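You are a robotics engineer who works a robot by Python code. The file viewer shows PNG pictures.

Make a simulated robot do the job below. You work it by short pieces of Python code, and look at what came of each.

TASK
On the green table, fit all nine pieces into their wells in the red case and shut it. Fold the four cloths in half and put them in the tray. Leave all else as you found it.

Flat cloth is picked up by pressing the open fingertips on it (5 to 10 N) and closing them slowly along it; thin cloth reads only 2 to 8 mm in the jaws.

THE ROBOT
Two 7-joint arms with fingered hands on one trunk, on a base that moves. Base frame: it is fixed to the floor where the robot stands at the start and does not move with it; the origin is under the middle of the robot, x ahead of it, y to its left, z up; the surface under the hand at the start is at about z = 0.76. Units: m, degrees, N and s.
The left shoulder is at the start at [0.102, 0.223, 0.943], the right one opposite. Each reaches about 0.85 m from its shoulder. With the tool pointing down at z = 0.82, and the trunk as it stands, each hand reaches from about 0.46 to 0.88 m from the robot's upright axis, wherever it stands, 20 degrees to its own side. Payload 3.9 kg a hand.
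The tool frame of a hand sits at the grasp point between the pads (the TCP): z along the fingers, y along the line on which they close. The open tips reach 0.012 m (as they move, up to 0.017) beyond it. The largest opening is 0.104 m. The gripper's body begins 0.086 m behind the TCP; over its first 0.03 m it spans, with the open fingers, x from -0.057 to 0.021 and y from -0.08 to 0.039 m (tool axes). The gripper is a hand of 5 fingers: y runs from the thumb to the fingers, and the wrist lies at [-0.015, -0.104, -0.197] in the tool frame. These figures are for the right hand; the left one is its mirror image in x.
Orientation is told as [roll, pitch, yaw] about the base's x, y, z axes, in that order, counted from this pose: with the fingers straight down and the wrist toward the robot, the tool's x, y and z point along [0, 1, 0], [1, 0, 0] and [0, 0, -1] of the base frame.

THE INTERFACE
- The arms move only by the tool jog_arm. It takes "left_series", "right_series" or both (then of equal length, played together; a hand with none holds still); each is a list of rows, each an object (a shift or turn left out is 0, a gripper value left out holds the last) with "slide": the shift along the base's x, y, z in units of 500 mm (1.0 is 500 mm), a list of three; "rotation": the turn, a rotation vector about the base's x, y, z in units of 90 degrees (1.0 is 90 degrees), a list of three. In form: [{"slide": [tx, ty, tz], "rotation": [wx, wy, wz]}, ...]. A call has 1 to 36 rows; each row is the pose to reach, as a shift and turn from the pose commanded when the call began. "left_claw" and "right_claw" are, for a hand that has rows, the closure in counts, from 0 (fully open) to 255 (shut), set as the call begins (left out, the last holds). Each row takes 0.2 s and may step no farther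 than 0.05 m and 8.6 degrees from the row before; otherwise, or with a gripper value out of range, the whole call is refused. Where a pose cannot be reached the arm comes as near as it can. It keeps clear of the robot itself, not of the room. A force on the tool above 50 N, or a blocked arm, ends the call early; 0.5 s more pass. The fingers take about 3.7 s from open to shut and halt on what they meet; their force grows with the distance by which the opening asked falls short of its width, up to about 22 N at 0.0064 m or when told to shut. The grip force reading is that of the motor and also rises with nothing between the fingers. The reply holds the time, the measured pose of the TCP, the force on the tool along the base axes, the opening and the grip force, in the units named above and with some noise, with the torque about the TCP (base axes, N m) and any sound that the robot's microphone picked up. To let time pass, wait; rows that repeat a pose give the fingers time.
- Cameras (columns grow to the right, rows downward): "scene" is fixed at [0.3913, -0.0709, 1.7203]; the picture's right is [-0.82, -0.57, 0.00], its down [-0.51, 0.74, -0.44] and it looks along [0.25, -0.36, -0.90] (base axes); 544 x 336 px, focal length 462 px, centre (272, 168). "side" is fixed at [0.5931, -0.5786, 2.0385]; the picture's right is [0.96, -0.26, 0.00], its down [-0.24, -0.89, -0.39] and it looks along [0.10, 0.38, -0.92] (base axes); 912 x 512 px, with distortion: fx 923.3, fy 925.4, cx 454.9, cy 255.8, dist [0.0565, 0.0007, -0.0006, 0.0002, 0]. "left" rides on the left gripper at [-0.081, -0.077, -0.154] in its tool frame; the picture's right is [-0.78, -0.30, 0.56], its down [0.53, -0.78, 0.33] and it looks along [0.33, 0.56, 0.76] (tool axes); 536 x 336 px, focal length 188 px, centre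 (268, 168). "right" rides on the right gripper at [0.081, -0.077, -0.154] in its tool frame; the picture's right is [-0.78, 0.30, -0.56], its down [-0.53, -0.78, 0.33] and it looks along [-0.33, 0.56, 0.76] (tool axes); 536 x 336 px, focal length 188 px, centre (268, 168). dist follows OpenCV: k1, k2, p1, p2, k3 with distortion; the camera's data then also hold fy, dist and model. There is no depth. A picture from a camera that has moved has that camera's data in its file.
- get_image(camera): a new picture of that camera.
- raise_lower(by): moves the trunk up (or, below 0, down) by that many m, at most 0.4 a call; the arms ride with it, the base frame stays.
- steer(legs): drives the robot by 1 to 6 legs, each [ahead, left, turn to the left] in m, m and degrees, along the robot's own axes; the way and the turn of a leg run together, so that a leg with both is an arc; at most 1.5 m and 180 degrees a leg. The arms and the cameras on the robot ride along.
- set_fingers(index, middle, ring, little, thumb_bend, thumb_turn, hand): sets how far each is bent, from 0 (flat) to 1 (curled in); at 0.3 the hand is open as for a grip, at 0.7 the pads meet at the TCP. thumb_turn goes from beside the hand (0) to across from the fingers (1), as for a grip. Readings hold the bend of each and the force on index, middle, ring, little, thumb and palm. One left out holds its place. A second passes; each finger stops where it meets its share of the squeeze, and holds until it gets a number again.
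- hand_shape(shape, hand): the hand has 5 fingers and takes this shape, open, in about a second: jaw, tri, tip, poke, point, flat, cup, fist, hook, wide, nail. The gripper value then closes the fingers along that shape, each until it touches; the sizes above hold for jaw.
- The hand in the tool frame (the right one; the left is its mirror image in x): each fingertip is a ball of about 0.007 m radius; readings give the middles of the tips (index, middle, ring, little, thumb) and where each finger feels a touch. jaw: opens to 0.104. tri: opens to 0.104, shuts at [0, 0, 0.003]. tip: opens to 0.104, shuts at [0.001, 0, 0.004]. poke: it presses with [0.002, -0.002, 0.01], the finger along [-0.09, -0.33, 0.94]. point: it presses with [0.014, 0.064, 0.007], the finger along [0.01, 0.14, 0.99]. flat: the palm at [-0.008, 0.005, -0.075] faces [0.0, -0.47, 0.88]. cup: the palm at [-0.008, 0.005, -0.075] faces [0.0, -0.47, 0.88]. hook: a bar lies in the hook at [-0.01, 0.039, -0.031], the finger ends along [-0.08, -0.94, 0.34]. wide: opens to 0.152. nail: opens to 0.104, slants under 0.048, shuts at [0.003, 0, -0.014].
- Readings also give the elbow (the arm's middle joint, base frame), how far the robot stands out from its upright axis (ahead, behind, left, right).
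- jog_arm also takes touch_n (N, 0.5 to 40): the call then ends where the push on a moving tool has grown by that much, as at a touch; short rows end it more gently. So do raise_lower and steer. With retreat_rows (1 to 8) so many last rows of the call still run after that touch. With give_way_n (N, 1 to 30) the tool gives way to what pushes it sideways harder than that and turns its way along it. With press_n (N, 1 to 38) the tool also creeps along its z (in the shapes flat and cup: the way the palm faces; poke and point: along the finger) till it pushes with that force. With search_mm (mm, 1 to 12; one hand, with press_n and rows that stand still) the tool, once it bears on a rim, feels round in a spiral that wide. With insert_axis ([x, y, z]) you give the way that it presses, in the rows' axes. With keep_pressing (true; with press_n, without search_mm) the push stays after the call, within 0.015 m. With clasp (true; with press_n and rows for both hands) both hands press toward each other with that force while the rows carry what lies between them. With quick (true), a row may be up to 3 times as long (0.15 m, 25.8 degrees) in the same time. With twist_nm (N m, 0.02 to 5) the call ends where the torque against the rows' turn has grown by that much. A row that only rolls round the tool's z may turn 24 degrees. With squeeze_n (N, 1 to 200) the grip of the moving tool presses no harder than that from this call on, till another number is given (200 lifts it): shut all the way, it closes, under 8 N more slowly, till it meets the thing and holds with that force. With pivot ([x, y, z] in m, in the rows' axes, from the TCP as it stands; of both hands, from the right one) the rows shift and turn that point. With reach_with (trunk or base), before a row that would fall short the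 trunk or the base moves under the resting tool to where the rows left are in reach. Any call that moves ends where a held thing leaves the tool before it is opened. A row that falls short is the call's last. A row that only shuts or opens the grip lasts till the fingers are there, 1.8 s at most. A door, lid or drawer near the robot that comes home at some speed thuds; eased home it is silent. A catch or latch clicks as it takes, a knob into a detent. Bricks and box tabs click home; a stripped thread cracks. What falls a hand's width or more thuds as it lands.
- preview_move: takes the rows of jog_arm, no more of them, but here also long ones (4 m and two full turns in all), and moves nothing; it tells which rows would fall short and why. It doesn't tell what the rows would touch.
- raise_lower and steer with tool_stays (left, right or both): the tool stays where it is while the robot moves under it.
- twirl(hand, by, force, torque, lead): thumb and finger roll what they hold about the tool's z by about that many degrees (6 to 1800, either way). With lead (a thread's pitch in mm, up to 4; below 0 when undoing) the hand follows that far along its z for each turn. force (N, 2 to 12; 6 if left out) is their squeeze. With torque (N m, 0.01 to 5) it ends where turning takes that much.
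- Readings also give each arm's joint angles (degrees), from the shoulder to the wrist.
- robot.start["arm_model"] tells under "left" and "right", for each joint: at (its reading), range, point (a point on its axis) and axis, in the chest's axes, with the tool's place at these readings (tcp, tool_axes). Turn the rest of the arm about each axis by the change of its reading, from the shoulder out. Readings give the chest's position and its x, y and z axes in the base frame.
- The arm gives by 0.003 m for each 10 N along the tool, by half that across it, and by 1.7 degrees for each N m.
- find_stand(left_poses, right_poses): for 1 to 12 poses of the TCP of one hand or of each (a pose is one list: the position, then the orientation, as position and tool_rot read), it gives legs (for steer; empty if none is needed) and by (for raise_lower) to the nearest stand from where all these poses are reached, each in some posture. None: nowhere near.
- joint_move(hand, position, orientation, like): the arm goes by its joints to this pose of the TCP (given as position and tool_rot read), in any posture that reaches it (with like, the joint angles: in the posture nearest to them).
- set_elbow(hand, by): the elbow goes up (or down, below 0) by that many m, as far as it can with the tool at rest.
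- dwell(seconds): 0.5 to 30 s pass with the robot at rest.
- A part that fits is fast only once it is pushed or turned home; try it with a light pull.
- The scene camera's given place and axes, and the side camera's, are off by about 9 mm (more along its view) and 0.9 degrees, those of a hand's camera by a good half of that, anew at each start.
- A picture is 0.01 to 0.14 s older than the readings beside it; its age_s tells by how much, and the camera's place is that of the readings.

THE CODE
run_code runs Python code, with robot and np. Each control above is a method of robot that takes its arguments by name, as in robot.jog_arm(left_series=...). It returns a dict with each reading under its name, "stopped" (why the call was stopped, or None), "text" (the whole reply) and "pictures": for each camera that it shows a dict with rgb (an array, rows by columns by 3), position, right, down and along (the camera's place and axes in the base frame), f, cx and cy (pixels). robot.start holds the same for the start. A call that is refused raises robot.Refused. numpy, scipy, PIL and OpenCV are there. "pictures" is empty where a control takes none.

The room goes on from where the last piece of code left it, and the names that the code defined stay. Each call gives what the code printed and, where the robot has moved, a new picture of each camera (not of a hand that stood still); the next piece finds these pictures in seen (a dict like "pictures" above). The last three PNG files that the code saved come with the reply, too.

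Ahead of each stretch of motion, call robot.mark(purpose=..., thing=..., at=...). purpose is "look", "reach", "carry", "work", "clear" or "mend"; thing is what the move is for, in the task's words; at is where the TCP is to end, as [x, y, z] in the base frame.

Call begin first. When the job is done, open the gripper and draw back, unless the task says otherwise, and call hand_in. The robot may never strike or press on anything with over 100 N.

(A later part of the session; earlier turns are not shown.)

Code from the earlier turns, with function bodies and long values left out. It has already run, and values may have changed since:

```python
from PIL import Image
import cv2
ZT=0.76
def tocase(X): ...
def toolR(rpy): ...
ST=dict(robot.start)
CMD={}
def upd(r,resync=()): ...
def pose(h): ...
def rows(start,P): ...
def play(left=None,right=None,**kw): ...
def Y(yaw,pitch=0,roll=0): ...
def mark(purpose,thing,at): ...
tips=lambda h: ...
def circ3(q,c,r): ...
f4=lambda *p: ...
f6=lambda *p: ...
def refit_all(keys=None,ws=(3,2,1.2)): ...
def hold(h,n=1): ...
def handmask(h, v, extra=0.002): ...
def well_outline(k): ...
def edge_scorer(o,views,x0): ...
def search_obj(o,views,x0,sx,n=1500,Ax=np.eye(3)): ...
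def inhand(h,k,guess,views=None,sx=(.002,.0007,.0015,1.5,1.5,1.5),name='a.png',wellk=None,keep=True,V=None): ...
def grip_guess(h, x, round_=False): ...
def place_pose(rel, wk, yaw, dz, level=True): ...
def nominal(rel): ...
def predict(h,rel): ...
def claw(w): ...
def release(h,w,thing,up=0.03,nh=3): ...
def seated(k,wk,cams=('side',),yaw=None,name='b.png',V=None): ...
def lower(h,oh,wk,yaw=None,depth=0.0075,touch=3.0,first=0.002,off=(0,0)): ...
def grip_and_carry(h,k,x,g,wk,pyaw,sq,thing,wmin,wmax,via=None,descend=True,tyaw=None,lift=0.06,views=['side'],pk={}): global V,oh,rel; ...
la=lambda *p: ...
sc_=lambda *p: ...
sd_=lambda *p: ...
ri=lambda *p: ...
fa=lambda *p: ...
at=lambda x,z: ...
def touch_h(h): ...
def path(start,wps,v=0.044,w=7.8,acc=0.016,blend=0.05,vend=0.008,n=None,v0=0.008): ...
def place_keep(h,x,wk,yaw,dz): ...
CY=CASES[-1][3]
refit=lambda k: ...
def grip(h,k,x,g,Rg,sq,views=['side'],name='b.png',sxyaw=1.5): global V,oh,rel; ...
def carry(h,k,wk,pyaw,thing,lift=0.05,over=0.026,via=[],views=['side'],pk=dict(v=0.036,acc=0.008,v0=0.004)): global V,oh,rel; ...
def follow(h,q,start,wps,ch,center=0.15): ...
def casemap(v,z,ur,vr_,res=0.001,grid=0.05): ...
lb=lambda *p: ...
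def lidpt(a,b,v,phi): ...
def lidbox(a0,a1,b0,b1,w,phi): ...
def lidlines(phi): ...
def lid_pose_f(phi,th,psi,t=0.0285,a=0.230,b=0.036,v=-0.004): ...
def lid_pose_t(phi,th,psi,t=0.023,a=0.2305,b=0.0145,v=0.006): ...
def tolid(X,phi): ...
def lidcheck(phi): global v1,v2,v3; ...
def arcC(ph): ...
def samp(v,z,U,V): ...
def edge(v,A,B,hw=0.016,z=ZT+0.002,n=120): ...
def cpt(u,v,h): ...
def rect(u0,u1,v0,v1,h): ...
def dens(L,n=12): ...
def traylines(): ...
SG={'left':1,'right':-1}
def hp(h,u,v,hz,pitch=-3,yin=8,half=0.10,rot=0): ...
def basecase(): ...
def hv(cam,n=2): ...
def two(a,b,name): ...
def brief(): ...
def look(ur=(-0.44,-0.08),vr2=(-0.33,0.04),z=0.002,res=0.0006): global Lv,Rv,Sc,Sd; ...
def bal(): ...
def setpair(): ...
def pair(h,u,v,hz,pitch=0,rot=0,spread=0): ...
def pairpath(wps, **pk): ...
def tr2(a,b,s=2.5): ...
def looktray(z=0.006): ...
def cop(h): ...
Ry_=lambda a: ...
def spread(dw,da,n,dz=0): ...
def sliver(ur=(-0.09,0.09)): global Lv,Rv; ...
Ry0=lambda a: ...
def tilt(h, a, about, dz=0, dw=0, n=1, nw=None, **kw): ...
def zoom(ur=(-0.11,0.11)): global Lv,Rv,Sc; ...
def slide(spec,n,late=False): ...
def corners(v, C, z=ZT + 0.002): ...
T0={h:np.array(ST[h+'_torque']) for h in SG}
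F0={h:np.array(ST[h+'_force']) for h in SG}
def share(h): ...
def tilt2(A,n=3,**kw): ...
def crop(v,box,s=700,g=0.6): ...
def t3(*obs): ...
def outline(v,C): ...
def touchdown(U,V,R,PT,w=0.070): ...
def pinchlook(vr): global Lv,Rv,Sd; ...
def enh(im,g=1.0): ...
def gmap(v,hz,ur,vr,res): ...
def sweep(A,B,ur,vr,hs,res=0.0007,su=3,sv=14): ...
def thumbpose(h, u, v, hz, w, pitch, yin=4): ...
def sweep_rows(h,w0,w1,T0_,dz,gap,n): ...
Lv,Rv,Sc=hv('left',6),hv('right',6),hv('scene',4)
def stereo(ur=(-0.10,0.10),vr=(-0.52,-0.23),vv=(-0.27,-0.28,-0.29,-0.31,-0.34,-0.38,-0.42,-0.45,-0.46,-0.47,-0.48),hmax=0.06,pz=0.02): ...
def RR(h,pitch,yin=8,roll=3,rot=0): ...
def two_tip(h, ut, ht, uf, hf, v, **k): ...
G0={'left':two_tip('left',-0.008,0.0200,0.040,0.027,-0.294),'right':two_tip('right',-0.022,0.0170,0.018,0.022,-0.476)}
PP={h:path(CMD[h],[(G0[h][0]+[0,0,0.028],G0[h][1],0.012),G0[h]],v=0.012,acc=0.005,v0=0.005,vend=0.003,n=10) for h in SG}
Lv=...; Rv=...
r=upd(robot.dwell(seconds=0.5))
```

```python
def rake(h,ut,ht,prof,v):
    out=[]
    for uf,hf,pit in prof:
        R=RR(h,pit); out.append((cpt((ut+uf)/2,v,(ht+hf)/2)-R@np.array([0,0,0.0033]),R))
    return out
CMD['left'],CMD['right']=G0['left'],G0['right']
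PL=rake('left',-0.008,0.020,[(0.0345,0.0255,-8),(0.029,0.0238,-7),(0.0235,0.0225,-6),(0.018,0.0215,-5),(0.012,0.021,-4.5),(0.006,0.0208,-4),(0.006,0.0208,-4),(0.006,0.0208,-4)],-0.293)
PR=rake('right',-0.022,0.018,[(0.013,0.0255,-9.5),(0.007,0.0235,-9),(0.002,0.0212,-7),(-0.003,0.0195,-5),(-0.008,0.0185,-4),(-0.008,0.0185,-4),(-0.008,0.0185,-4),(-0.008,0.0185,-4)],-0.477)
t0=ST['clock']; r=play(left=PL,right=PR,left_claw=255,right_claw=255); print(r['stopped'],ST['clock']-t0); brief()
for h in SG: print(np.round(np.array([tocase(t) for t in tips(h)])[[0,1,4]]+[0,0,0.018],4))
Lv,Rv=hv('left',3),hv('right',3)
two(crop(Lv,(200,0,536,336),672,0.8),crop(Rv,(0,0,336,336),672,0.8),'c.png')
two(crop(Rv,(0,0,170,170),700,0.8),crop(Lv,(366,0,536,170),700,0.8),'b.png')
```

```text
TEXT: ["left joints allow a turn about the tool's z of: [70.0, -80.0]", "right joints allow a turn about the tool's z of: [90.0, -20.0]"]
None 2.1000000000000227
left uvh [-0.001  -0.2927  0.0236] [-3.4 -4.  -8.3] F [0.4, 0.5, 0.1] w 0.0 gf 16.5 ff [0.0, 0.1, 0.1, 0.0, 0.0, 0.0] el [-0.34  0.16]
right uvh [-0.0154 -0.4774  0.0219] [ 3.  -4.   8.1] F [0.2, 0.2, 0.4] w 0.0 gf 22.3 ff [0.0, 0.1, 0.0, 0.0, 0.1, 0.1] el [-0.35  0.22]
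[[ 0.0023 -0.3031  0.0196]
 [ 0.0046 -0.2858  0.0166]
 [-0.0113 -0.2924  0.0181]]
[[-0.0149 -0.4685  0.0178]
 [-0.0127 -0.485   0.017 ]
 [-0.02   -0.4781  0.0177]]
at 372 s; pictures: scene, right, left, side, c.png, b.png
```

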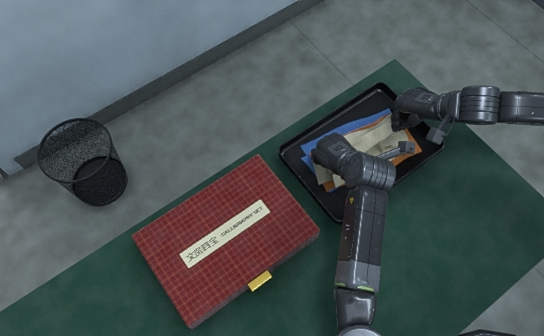

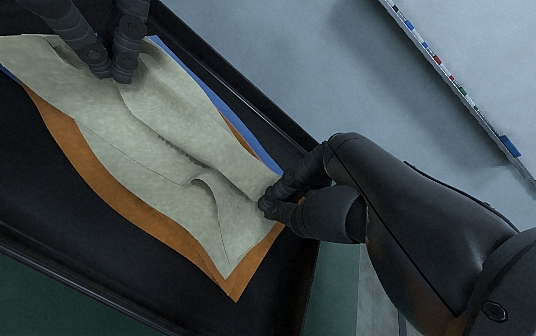

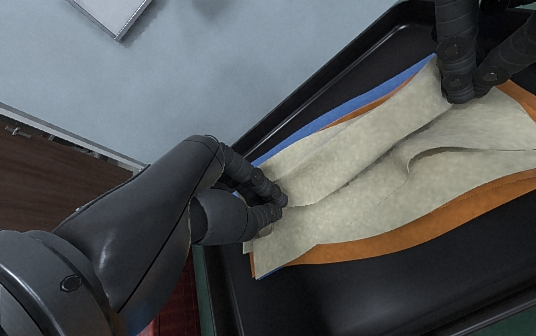

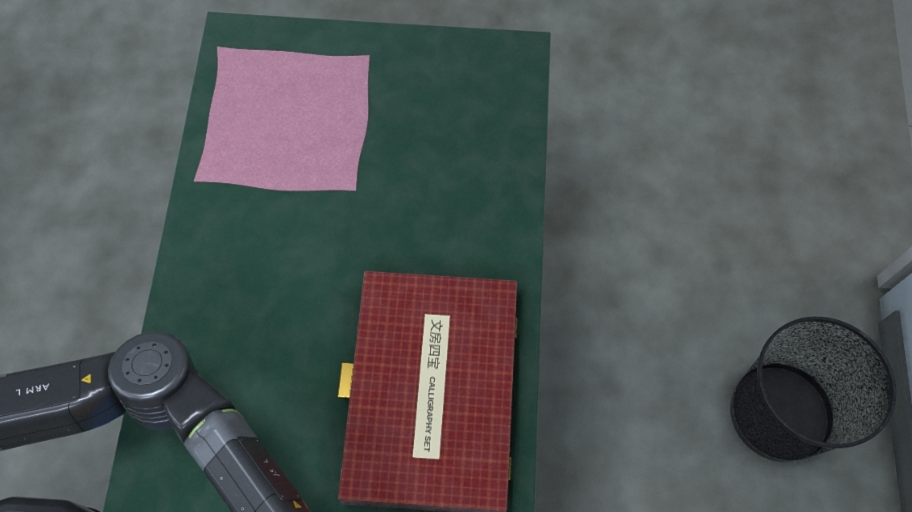

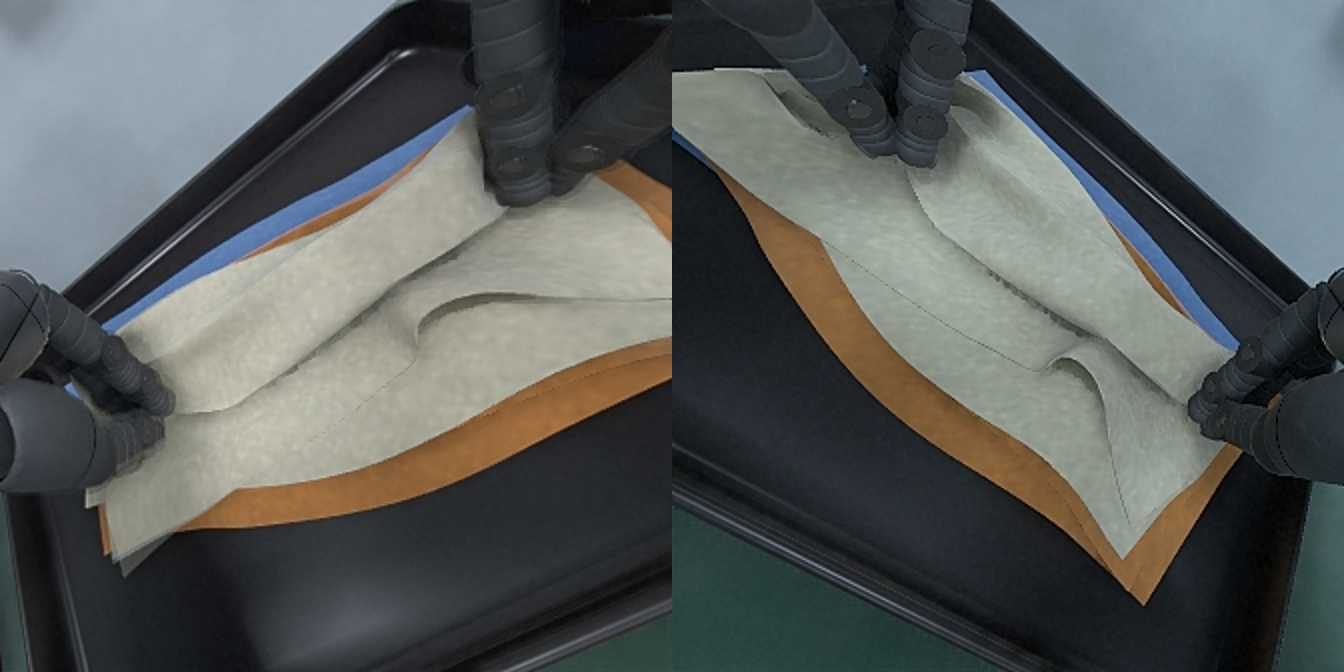

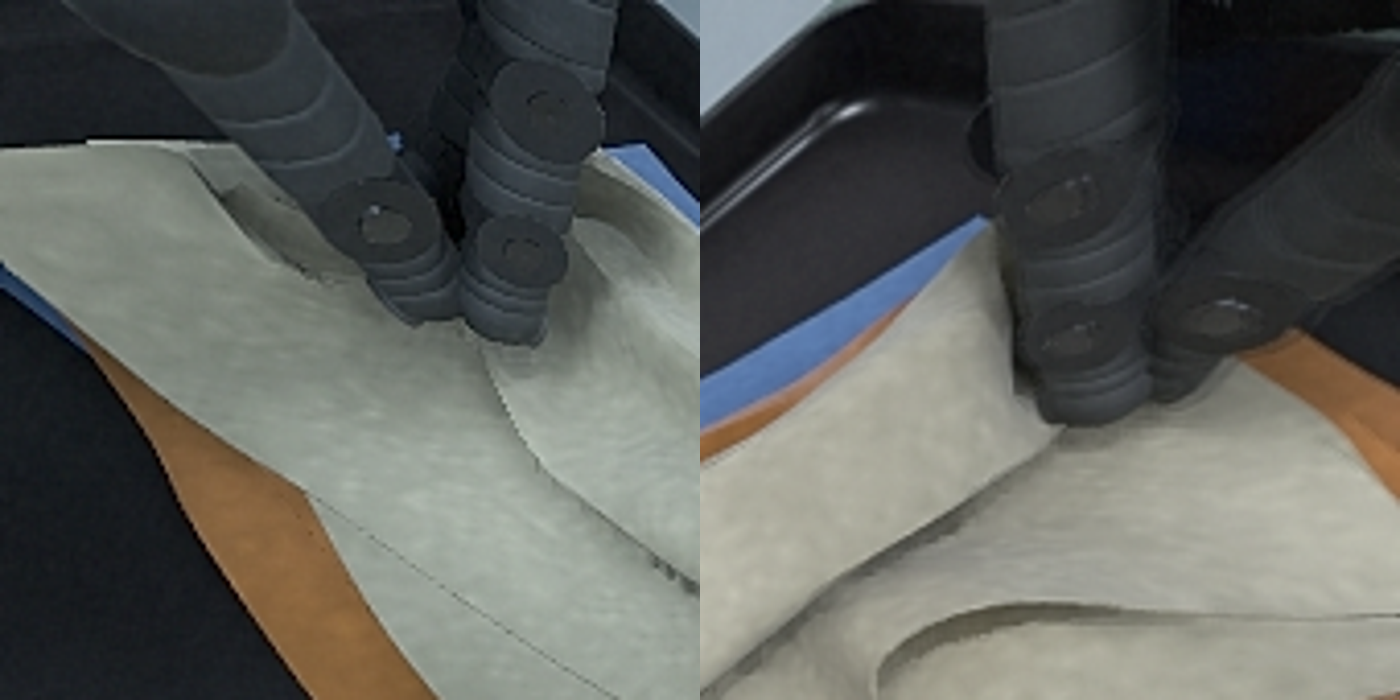

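```python
for h in SG: CMD[h]=pose(h)
PP={}
for h in SG:
    c=tocase(CMD[h][0]); a=(cpt(c[0],c[1],0.052),CMD[h][1],0.012); b=hp(h,-0.035,-0.376,0.07,-4,yin=5,half=0.10)
    PP[h]=path(CMD[h],[a,b],v=0.012,acc=0.005,v0=0.005,vend=0.004,n=8)
mark('mend','beige cloth',PP['left'][-1][0])
r=play(**PP,left_claw=claw(0.04),right_claw=claw(0.04)); print(r['stopped']); brief()
Lv,Rv,Sc=hv('left',6),hv('right',6),hv('scene',4)
stereo(ur=(-0.11,0.08),vv=(-0.27,-0.28,-0.30,-0.33,-0.36,-0.39,-0.41,-0.42,-0.43,-0.44,-0.46),hmax=0.045,pz=0.012)
```

```text
TEXT: ["left joints allow a turn about the tool's z of: [90.0, -90.0]", "right joints allow a turn about the tool's z of: [90.0, -30.0]"]
None
left uvh [-0.0344 -0.2752  0.0696] [ 0.1 -4.2 -4.7] F [0.7, 0.4, -0.5] w 0.0396 gf 0.1 ff [0.0, 0.0, 0.1, 0.0, 0.1, 0.0] el [-0.34  0.19]
right uvh [-0.0345 -0.4764  0.0694] [-0.1 -3.7  5. ] F [0.1, 0.4, 0.2] w 0.0389 gf 0.0 ff [0.1, 0.0, 0.0, 0.1, 0.0, 0.1] el [-0.36  0.26]
u      (-0.27, -0.28, -0.3, -0.33, -0.36, -0.39, -0.41, -0.42, -0.43, -0.44, -0.46)
 0.065    -        -        -      10(0.7)   4(0.8)   6(0.8)  11(0.8)   9(0.8)   0(0.9)   0(0.9)  -2(0.9)
 0.060    -        -        -      16(0.7)  10(0.8)   8(0.8)  15(0.8)   4(0.8)   4(0.9)   5(0.9)   3(0.8)
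 0.055    -        -        -      22(0.7)  17(0.8)  20(0.7)  20(0.9)   9(0.9)   9(0.9)  12(0.9)   7(0.8)
 0.050    -        -      31(0.6)  27(0.7)  21(0.8)  25(0.7)  24(0.9)  24(0.9)  17(0.9)  17(0.9)  12(0.8)
 0.045    -        -      28(0.7)  34(0.8)  26(0.8)  34(0.8)  28(0.9)  28(0.9)  27(0.9)  20(0.9)  16(0.8)
 0.040    -        -      31(0.7)  36(0.8)  32(0.8)  37(0.8)  33(0.8)  33(0.8)  33(0.8)  24(0.8)  22(0.8)
 0.035    -        -      34(0.8)  34(0.8)  34(0.9)  44(0.8)  43(0.8)  39(0.8)  39(0.7)  28(0.7)  28(0.8)
 0.030    -        -      31(0.7)  35(0.6)  43(0.8)  44(0.6)  44(0.7)  44(0.7)  44(0.6)  33(0.7)  32(0.9)
 0.025    -        -      27(0.8)  33(0.6)  34(0.6)  36(0.6)    -        -        -      38(0.7)  37(0.8)
 0.020    -        -      19(0.7)  23(0.8)  31(0.8)  37(0.8)  40(0.5)    -        -      44(0.6)  44(0.7)
 0.015  17(0.5)  18(0.5)   6(0.7)  19(0.9)  27(0.7)  36(0.8)  40(0.8)  40(0.7)  40(0.6)  40(0.6)    -    
 0.010  19(0.7)  21(0.7)  12(0.8)  19(0.9)  26(0.8)  35(0.7)  41(0.8)  42(0.9)  42(0.9)  42(0.8)    -    
 0.005  23(0.8)  23(0.8)  24(0.8)  20(0.9)  26(0.7)  35(0.7)  39(0.9)  41(0.9)  41(0.9)  39(0.8)   1(0.5)
 0.000  27(0.9)  27(0.8)  13(0.8)  22(0.9)  25(0.8)  33(0.8)  38(0.9)  39(0.9)  39(0.9)  38(0.8)    -    
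-0.005  32(0.6)  32(0.7)  13(0.8)  23(0.9)  25(0.9)  32(0.8)  37(0.8)  38(0.9)  37(0.8)  36(0.8)  23(0.6)
-0.010  17(0.7)  17(0.7)  12(0.9)  27(0.7)  24(0.7)  28(0.8)  30(0.7)  35(0.7)  36(0.7)  29(0.7)  25(0.7)
-0.015  18(0.7)  16(0.7)  12(0.9)  11(0.9)   9(0.6)  10(0.6)  12(0.6)  13(0.7)  12(0.8)  11(0.8)   9(0.8)
-0.020  15(0.8)  14(0.9)  12(0.9)  11(1.0)  11(0.9)  11(0.8)  15(0.8)  15(0.8)  13(0.8)  12(0.8)  10(0.9)
-0.025  14(0.9)  13(0.9)  12(1.0)  11(0.9)  11(0.9)  12(0.8)  18(0.7)  18(0.7)  15(0.7)  13(0.8)  11(0.8)
-0.030  14(0.9)  14(0.9)  12(0.9)  12(1.0)  11(0.9)  12(0.7)  21(0.7)  20(0.7)  17(0.7)  15(0.7)  12(0.9)
-0.035  15(0.5)  14(0.7)  13(0.9)  12(0.9)  11(0.9)  14(0.6)  24(0.7)  23(0.6)   5(0.6)   5(0.7)  13(0.9)
-0.040    -       9(0.6)  -4(0.8)  13(0.8)  12(0.9)  14(0.5)  27(0.7)  26(0.7)  17(0.7)  17(0.8)  14(0.8)
-0.045  -4(0.6)  10(0.7)  10(0.9)  10(0.8)  11(0.6)  12(0.5)  25(0.6)  19(0.7)  20(0.8)  20(0.8)  15(0.8)
-0.050  -2(0.9)  -2(0.9)  10(0.9)  10(1.0)  11(0.9)  13(0.9)  17(0.7)  20(0.8)  21(0.9)  20(0.9)  16(0.8)
-0.055  -1(0.9)   8(0.9)   9(1.0)  10(1.0)  11(1.0)  14(0.9)  19(0.8)  20(0.9)  21(0.9)  22(0.8)  16(0.8)
-0.060  16(0.8)  17(0.9)   9(1.0)  10(1.0)  11(0.9)  15(0.9)  19(0.8)  21(0.9)  21(0.8)  20(0.7)  17(0.8)
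-0.065    -      17(0.8)   9(1.0)   9(0.9)  11(0.9)  16(0.8)  19(0.9)  21(0.9)  21(0.9)  19(0.8)  15(0.8)
-0.070    -        -      17(0.9)   8(1.0)   8(0.8)  17(0.6)  21(0.6)  22(0.7)  22(0.9)  20(0.8)  12(0.7)
-0.075  -2(0.5)  -1(0.5)  23(0.5)   8(1.0)   8(0.9)   7(0.7)   9(0.5)  25(0.6)  22(0.8)  15(0.9)  12(0.9)
-0.080    -        -        -      20(0.9)   8(0.9)   8(0.8)  10(0.8)  12(0.7)  35(0.7)  19(0.8)  16(0.8)
-0.085    -        -        -      25(0.7)  12(0.9)  10(0.6)    -      12(0.5)  15(0.6)  15(0.8)  14(0.8)
-0.090    -        -        -        -      34(0.8)  36(0.5)    -        -      17(0.7)  14(0.9)   1(0.7)
-0.095    -        -        -        -        -        -        -      39(0.5)  34(0.7)  34(0.8)    -    
-0.100    -        -        -        -        -        -        -        -        -        -        -    
-0.105    -        -        -        -        -        -        -        -        -        -        -
at 375 s; pictures: scene, right, left, side, b.png, a.png, c.png
```

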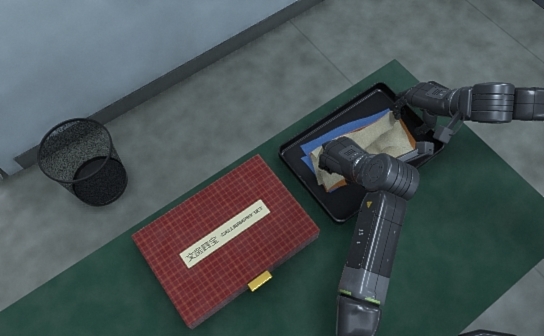

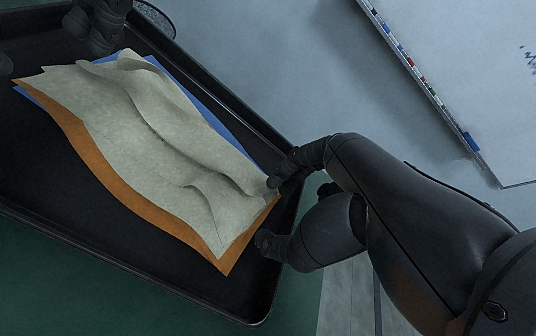

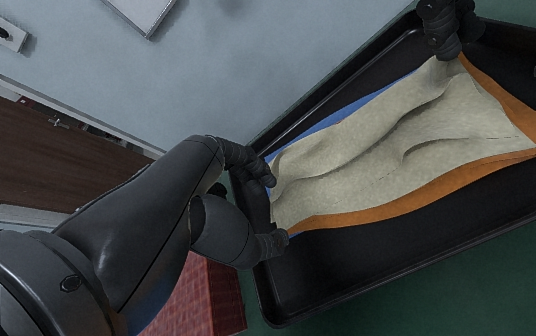

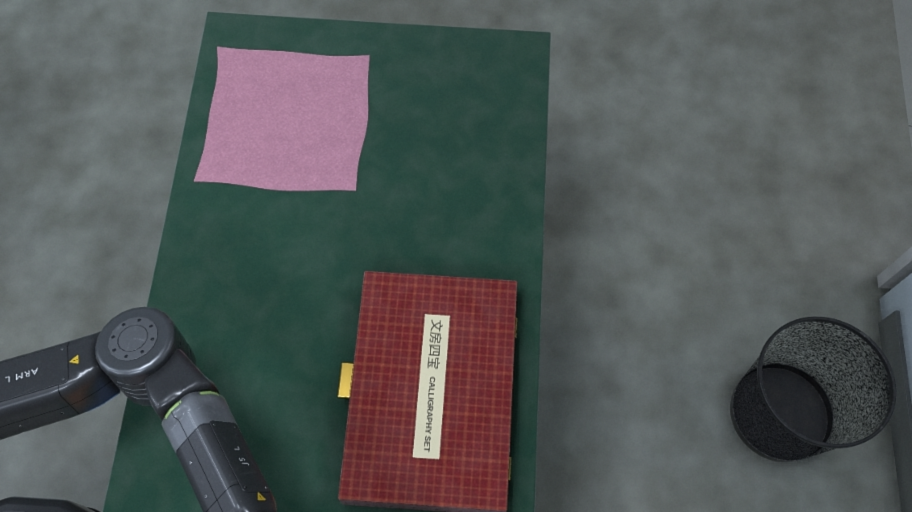

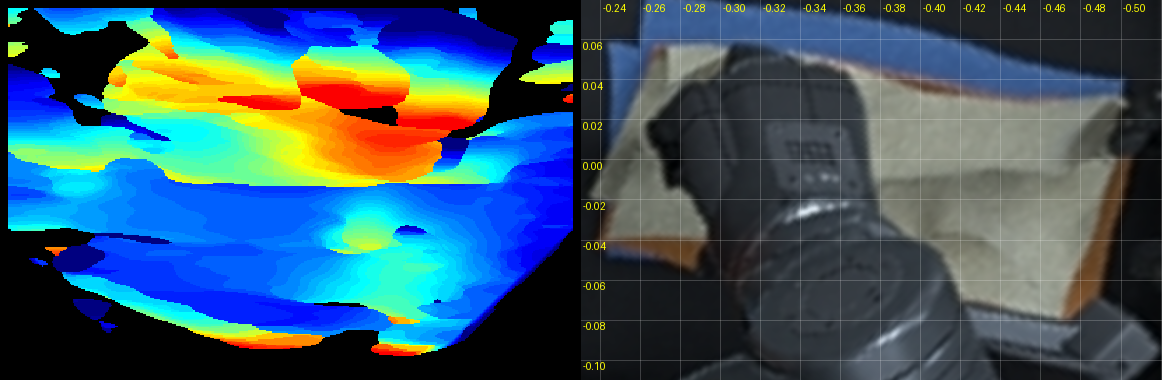

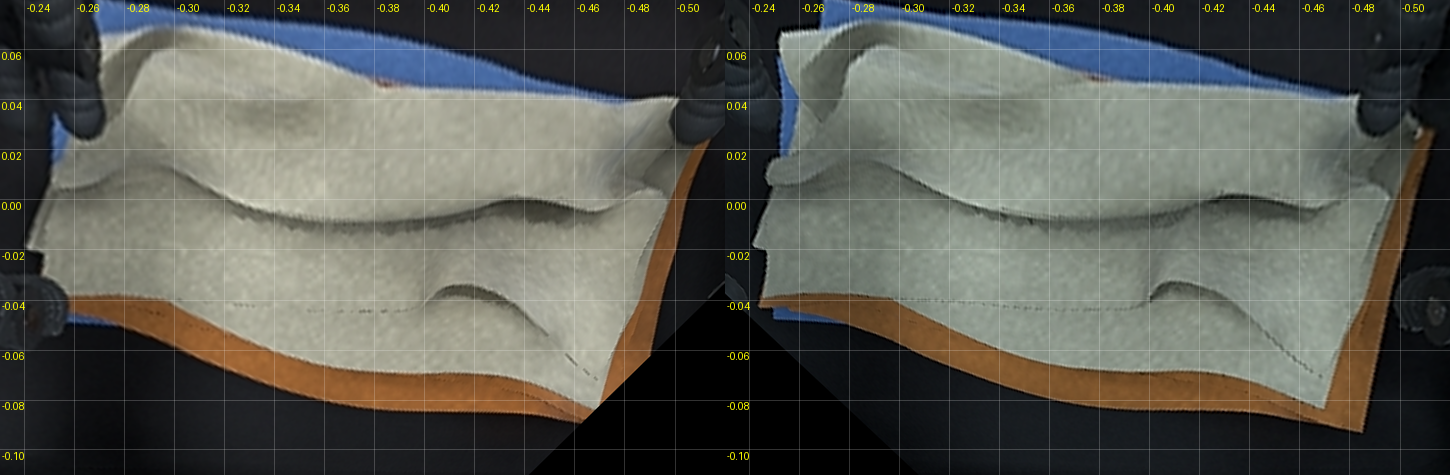

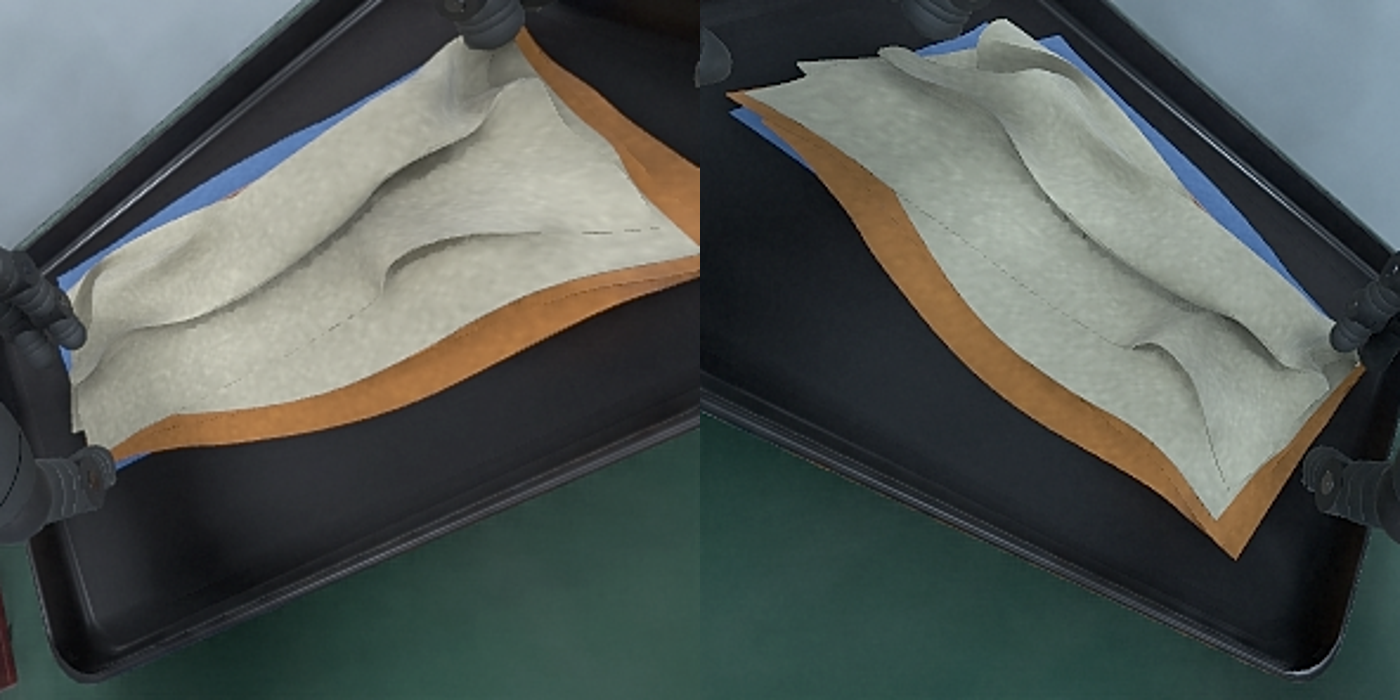

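```python
for h in SG: CMD[h]=pose(h)
G0={'left':two_tip('left',-0.022,0.0200,0.027,0.022,-0.268,roll=5),'right':two_tip('right',-0.025,0.027,0.042,0.028,-0.437,roll=5)}
PP={h:path(CMD[h],[(G0[h][0]+[0,0,0.04],G0[h][1],0.012),G0[h]],v=0.012,acc=0.005,v0=0.005,vend=0.003,n=11) for h in SG}
r=robot.preview_move(left_series=rows(CMD['left'],PP['left']),right_series=rows(CMD['right'],PP['right'])); print(r['text'].split('\nleft fing')[0])
if 'every row' in r['text']:
    mark('mend','beige cloth',G0['left'][0])
    r=play(**PP,left_claw=claw(0.035),right_claw=claw(0.054)); print(r['stopped']); brief()
    for h in SG: print(np.round(np.array([tocase(t) for t in tips(h)])[[0,1,4]]+[0,0,0.018],4))
    Lv,Rv=hv('left',3),hv('right',3)
    two(crop(Lv,(200,0,536,336),672,0.8),crop(Rv,(0,0,336,336),672,0.8),'c.png')
    two(crop(Rv,(0,0,170,170),700,0.8),crop(Lv,(366,0,536,170),700,0.8),'b.png')
```

```text
every row is in reach
TEXT: ["left joints allow a turn about the tool's z of: [60.0, -80.0]", "right joints allow a turn about the tool's z of: [60.0, -20.0]"]
None
left uvh [ 0.0021 -0.2679  0.0243] [-4.9 -2.2 -8.1] F [0.4, 0.3, -0.3] w 0.0352 gf 0.1 ff [0.0, 0.0, 0.0, 0.0, 0.0, 0.1] el [-0.34  0.16]
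right uvh [ 0.0084 -0.4363  0.0312] [ 4.9 -1.1  7.8] F [0.0, 0.1, 0.7] w 0.0525 gf 0.1 ff [0.0, 0.0, 0.1, 0.0, 0.0, 0.0] el [-0.33  0.22]
[[ 0.0241 -0.2793  0.0216]
 [ 0.0273 -0.2631  0.02  ]
 [-0.0223 -0.2649  0.0203]]
[[ 0.0411 -0.4224  0.0284]
 [ 0.0431 -0.4404  0.0271]
 [-0.026  -0.4415  0.0277]]
at 377 s; pictures: scene, right, left, side, c.png, b.png
```

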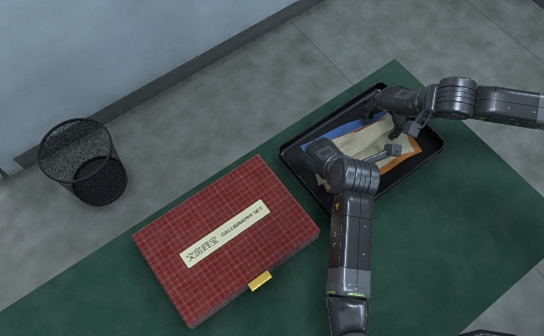

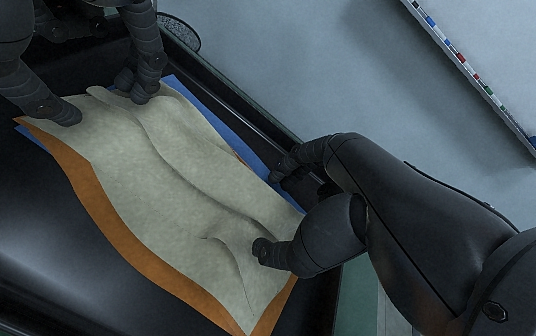

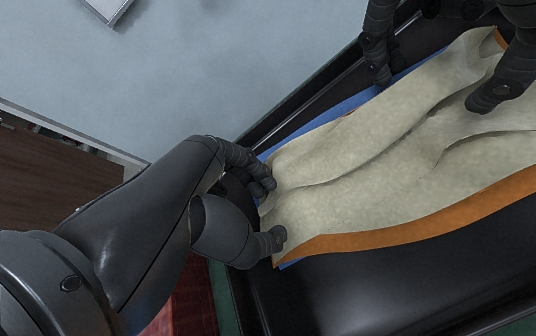

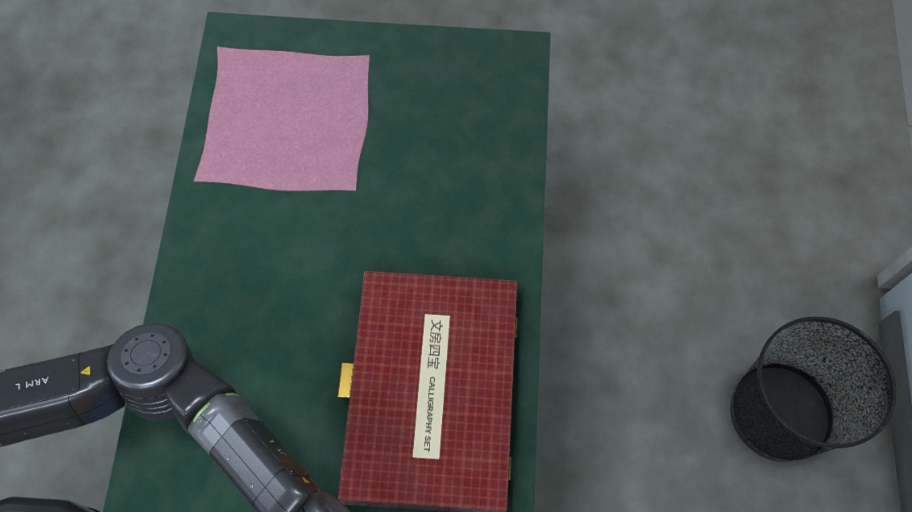

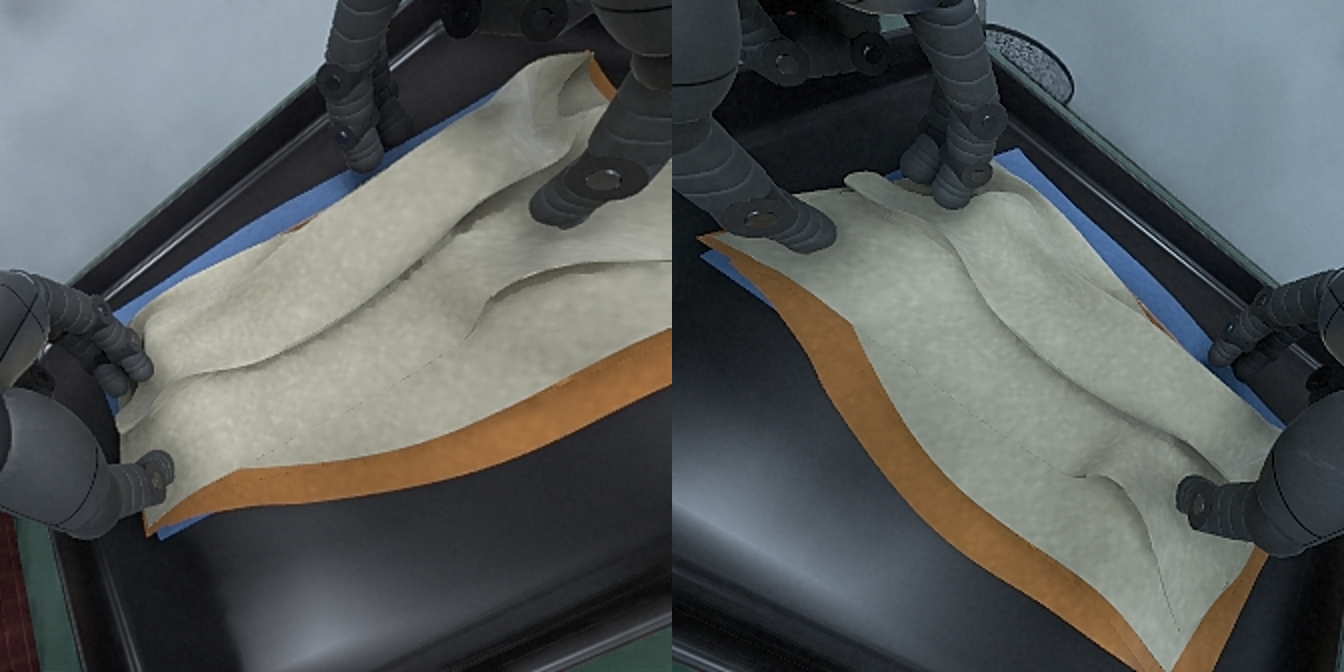

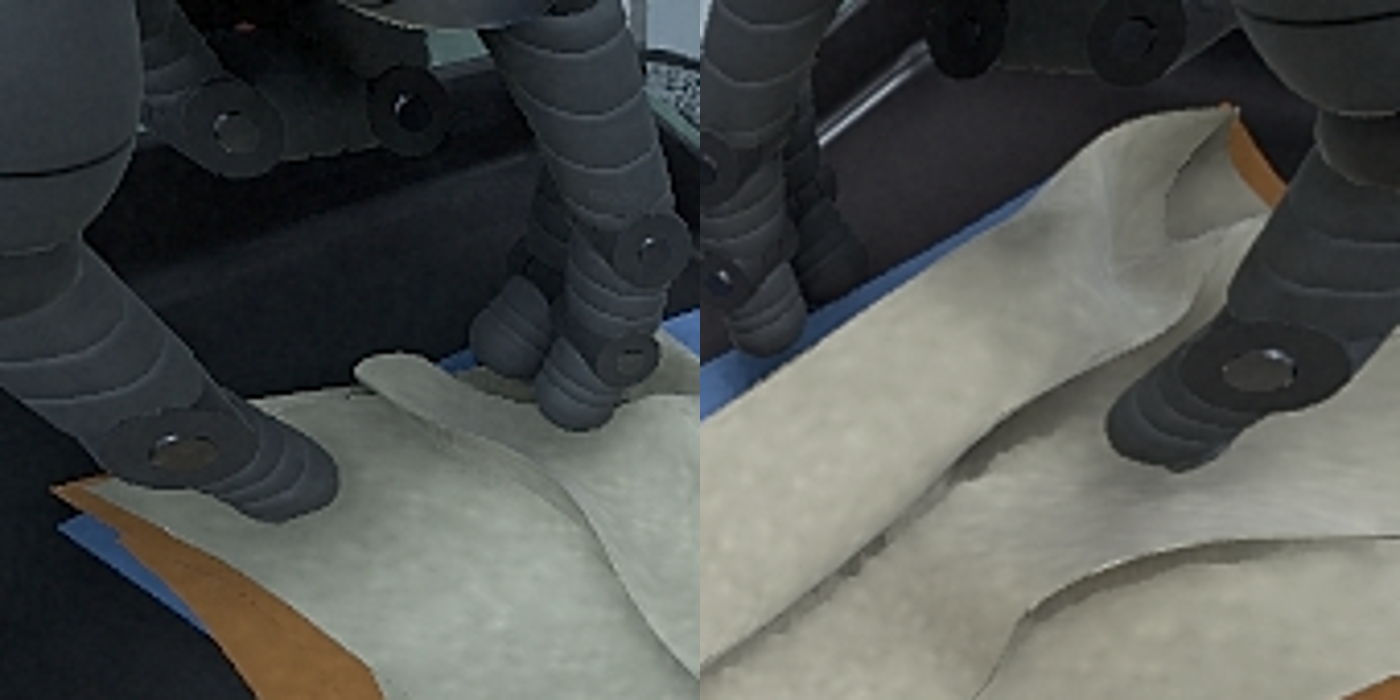

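```python
t0=ST['clock']; r=play(left=hold('left',2),right=hold('right',2),left_claw=255,right_claw=255); print(r['stopped'],ST['clock']-t0); brief()
for h in SG: print(np.round(np.array([tocase(t) for t in tips(h)])[[0,1,4]]+[0,0,0.018],4))
Lv,Rv=hv('left',2),hv('right',2)
two(crop(Lv,(200,0,536,336),672,0.8),crop(Rv,(0,0,336,336),672,0.8),'c.png')
two(crop(Rv,(0,0,200,200),700,0.8),crop(Lv,(336,0,536,200),700,0.8),'b.png')
```

```text
TEXT: ["left joints allow a turn about the tool's z of: [60.0, -80.0]", "right joints allow a turn about the tool's z of: [60.0, -20.0]"]
None 3.1999999999999886
left uvh [ 0.002  -0.2681  0.025 ] [-4.8 -2.2 -8.1] F [0.5, 0.4, 1.0] w 0.0 gf 22.0 ff [0.0, 0.0, 0.0, 0.0, 0.0, 0.1] el [-0.34  0.16]
right uvh [ 0.0084 -0.4367  0.0311] [ 5.  -1.1  7.8] F [0.0, 0.1, 0.9] w 0.0 gf 21.4 ff [0.0, 0.1, 0.1, 0.0, 0.0, 0.0] el [-0.33  0.22]
[[ 0.0007 -0.2774  0.0228]
 [ 0.001  -0.259   0.0207]
 [ 0.002  -0.269   0.023 ]]
[[ 0.0077 -0.4257  0.0284]
 [ 0.0141 -0.4434  0.0249]
 [-0.001  -0.4376  0.027 ]]
at 381 s; pictures: scene, right, left, side, c.png, b.png
```

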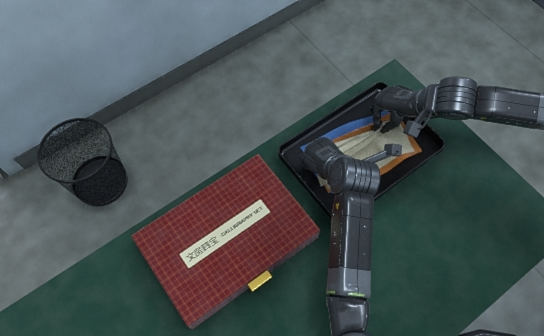

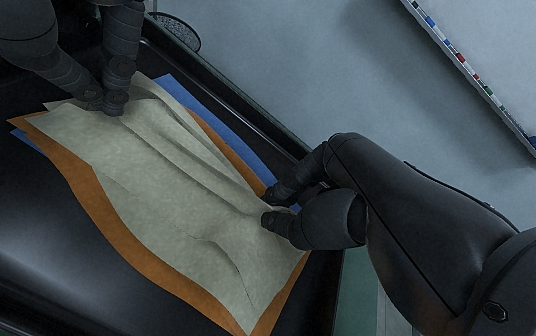

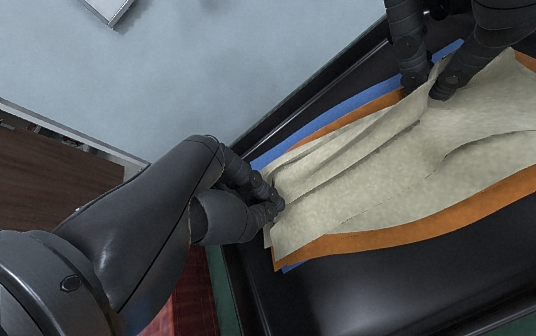

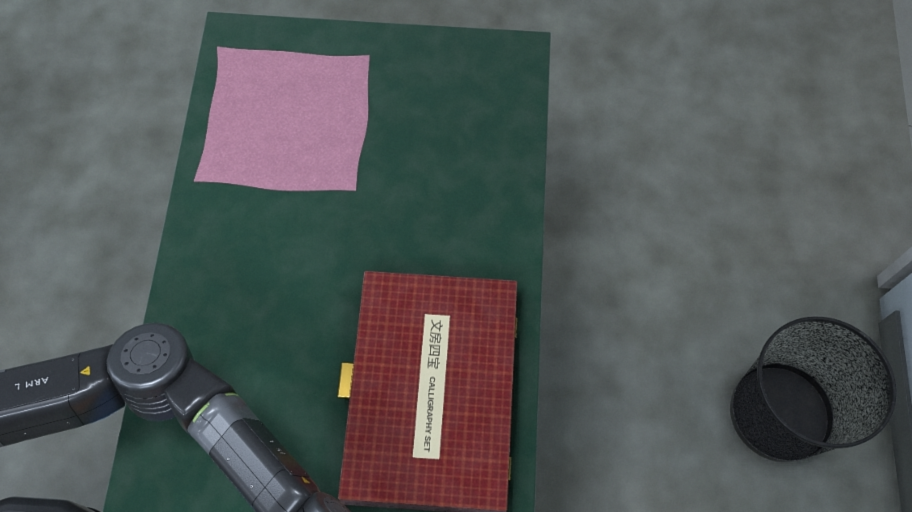

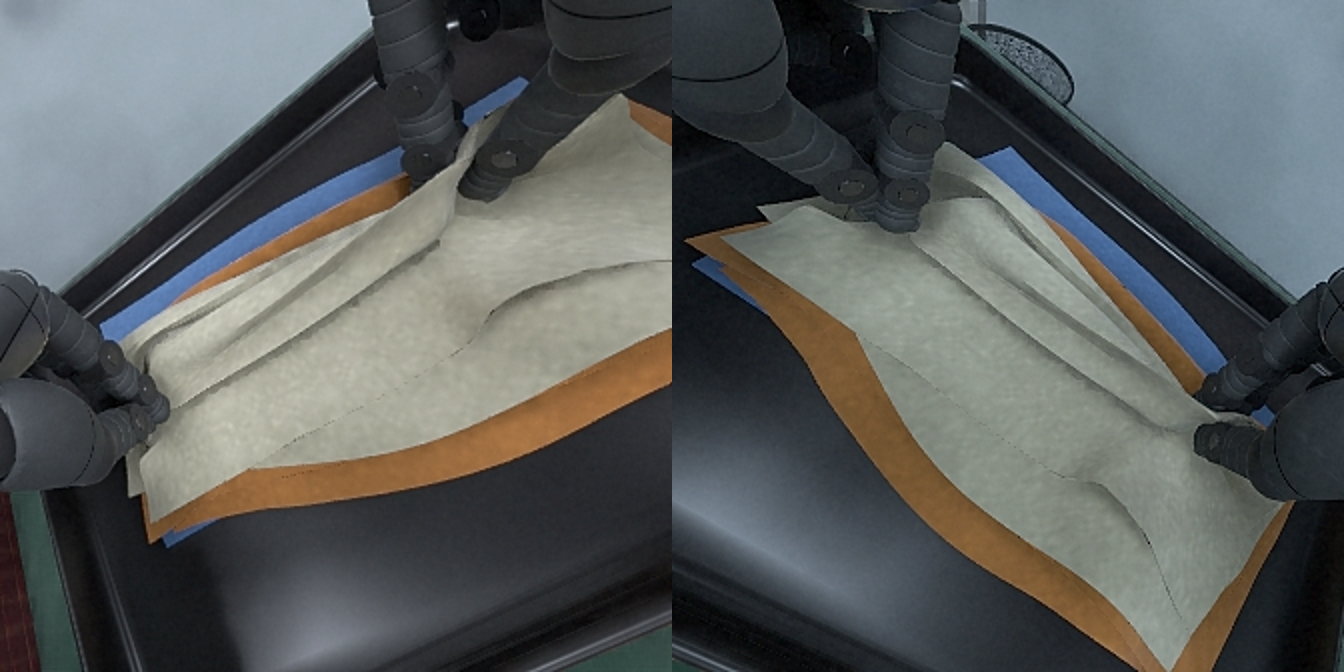

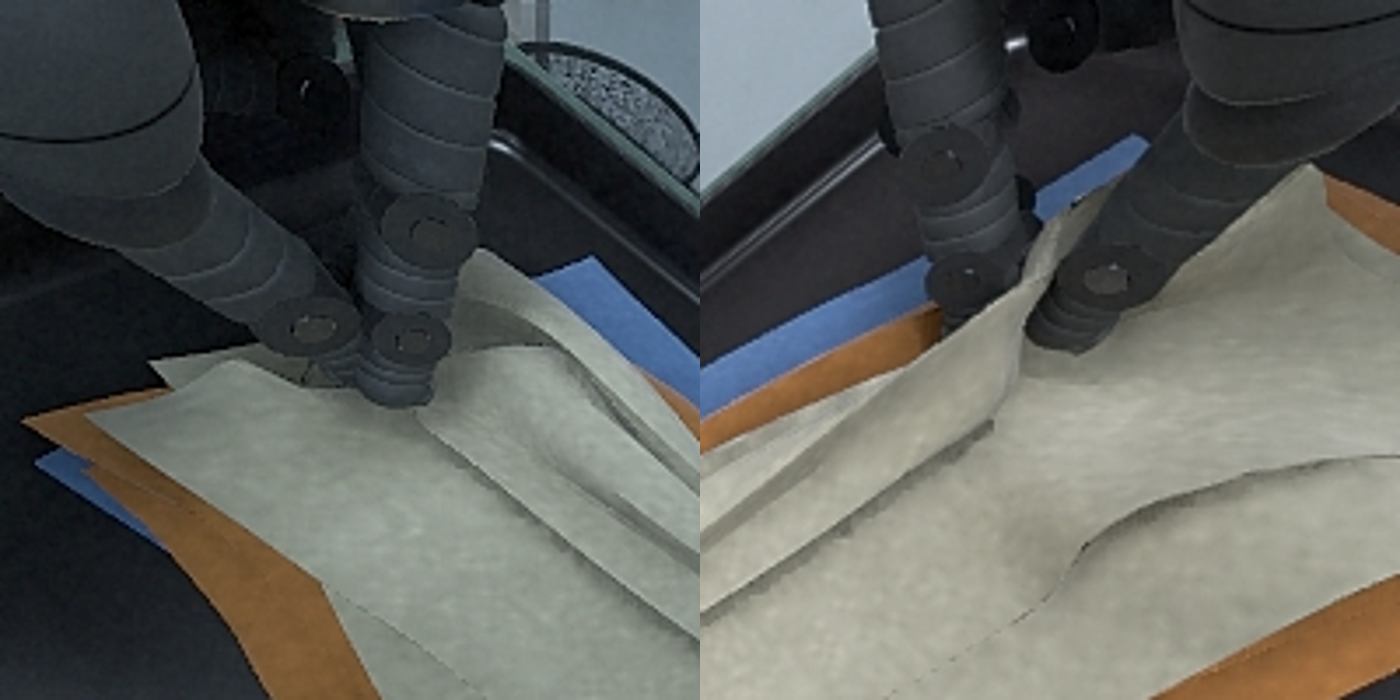

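```python
for h in SG: CMD[h]=pose(h)
PP={h:path(CMD[h],[(CMD[h][0]+[0,0,0.04],CMD[h][1])],v=0.01,acc=0.004,v0=0.003,vend=0.003,n=6) for h in SG}
mark('mend','beige cloth',PP['right'][-1][0])
r=play(**PP); print(r['stopped']); brief()
Lv,Rv,Sc=hv('left',3),hv('right',3),hv('scene',3)
two(crop(Lv,(200,0,536,336),672,0.8),crop(Rv,(0,0,336,336),672,0.8),'c.png')
two(crop(Rv,(0,0,200,200),700,0.8),crop(Sc,(280,90,440,230),700,0.8),'b.png')
```

```text
TEXT: ["left joints allow a turn about the tool's z of: [60.0, -70.0]", "right joints allow a turn about the tool's z of: [60.0, -20.0]"]
None
left uvh [ 0.0018 -0.2679  0.0641] [-4.9 -2.2 -8.1] F [0.1, 0.2, -0.4] w 0.0 gf 21.6 ff [0.1, 0.0, 0.0, 0.1, 0.0, 0.1] el [-0.34  0.19]
right uvh [ 0.009  -0.4367  0.0709] [ 5.  -1.1  7.8] F [0.2, 0.3, 0.0] w 0.0 gf 21.9 ff [0.0, 0.0, 0.0, 0.1, 0.0, 0.0] el [-0.33  0.24]
at 383 s; pictures: scene, right, left, side, c.png, b.png
```

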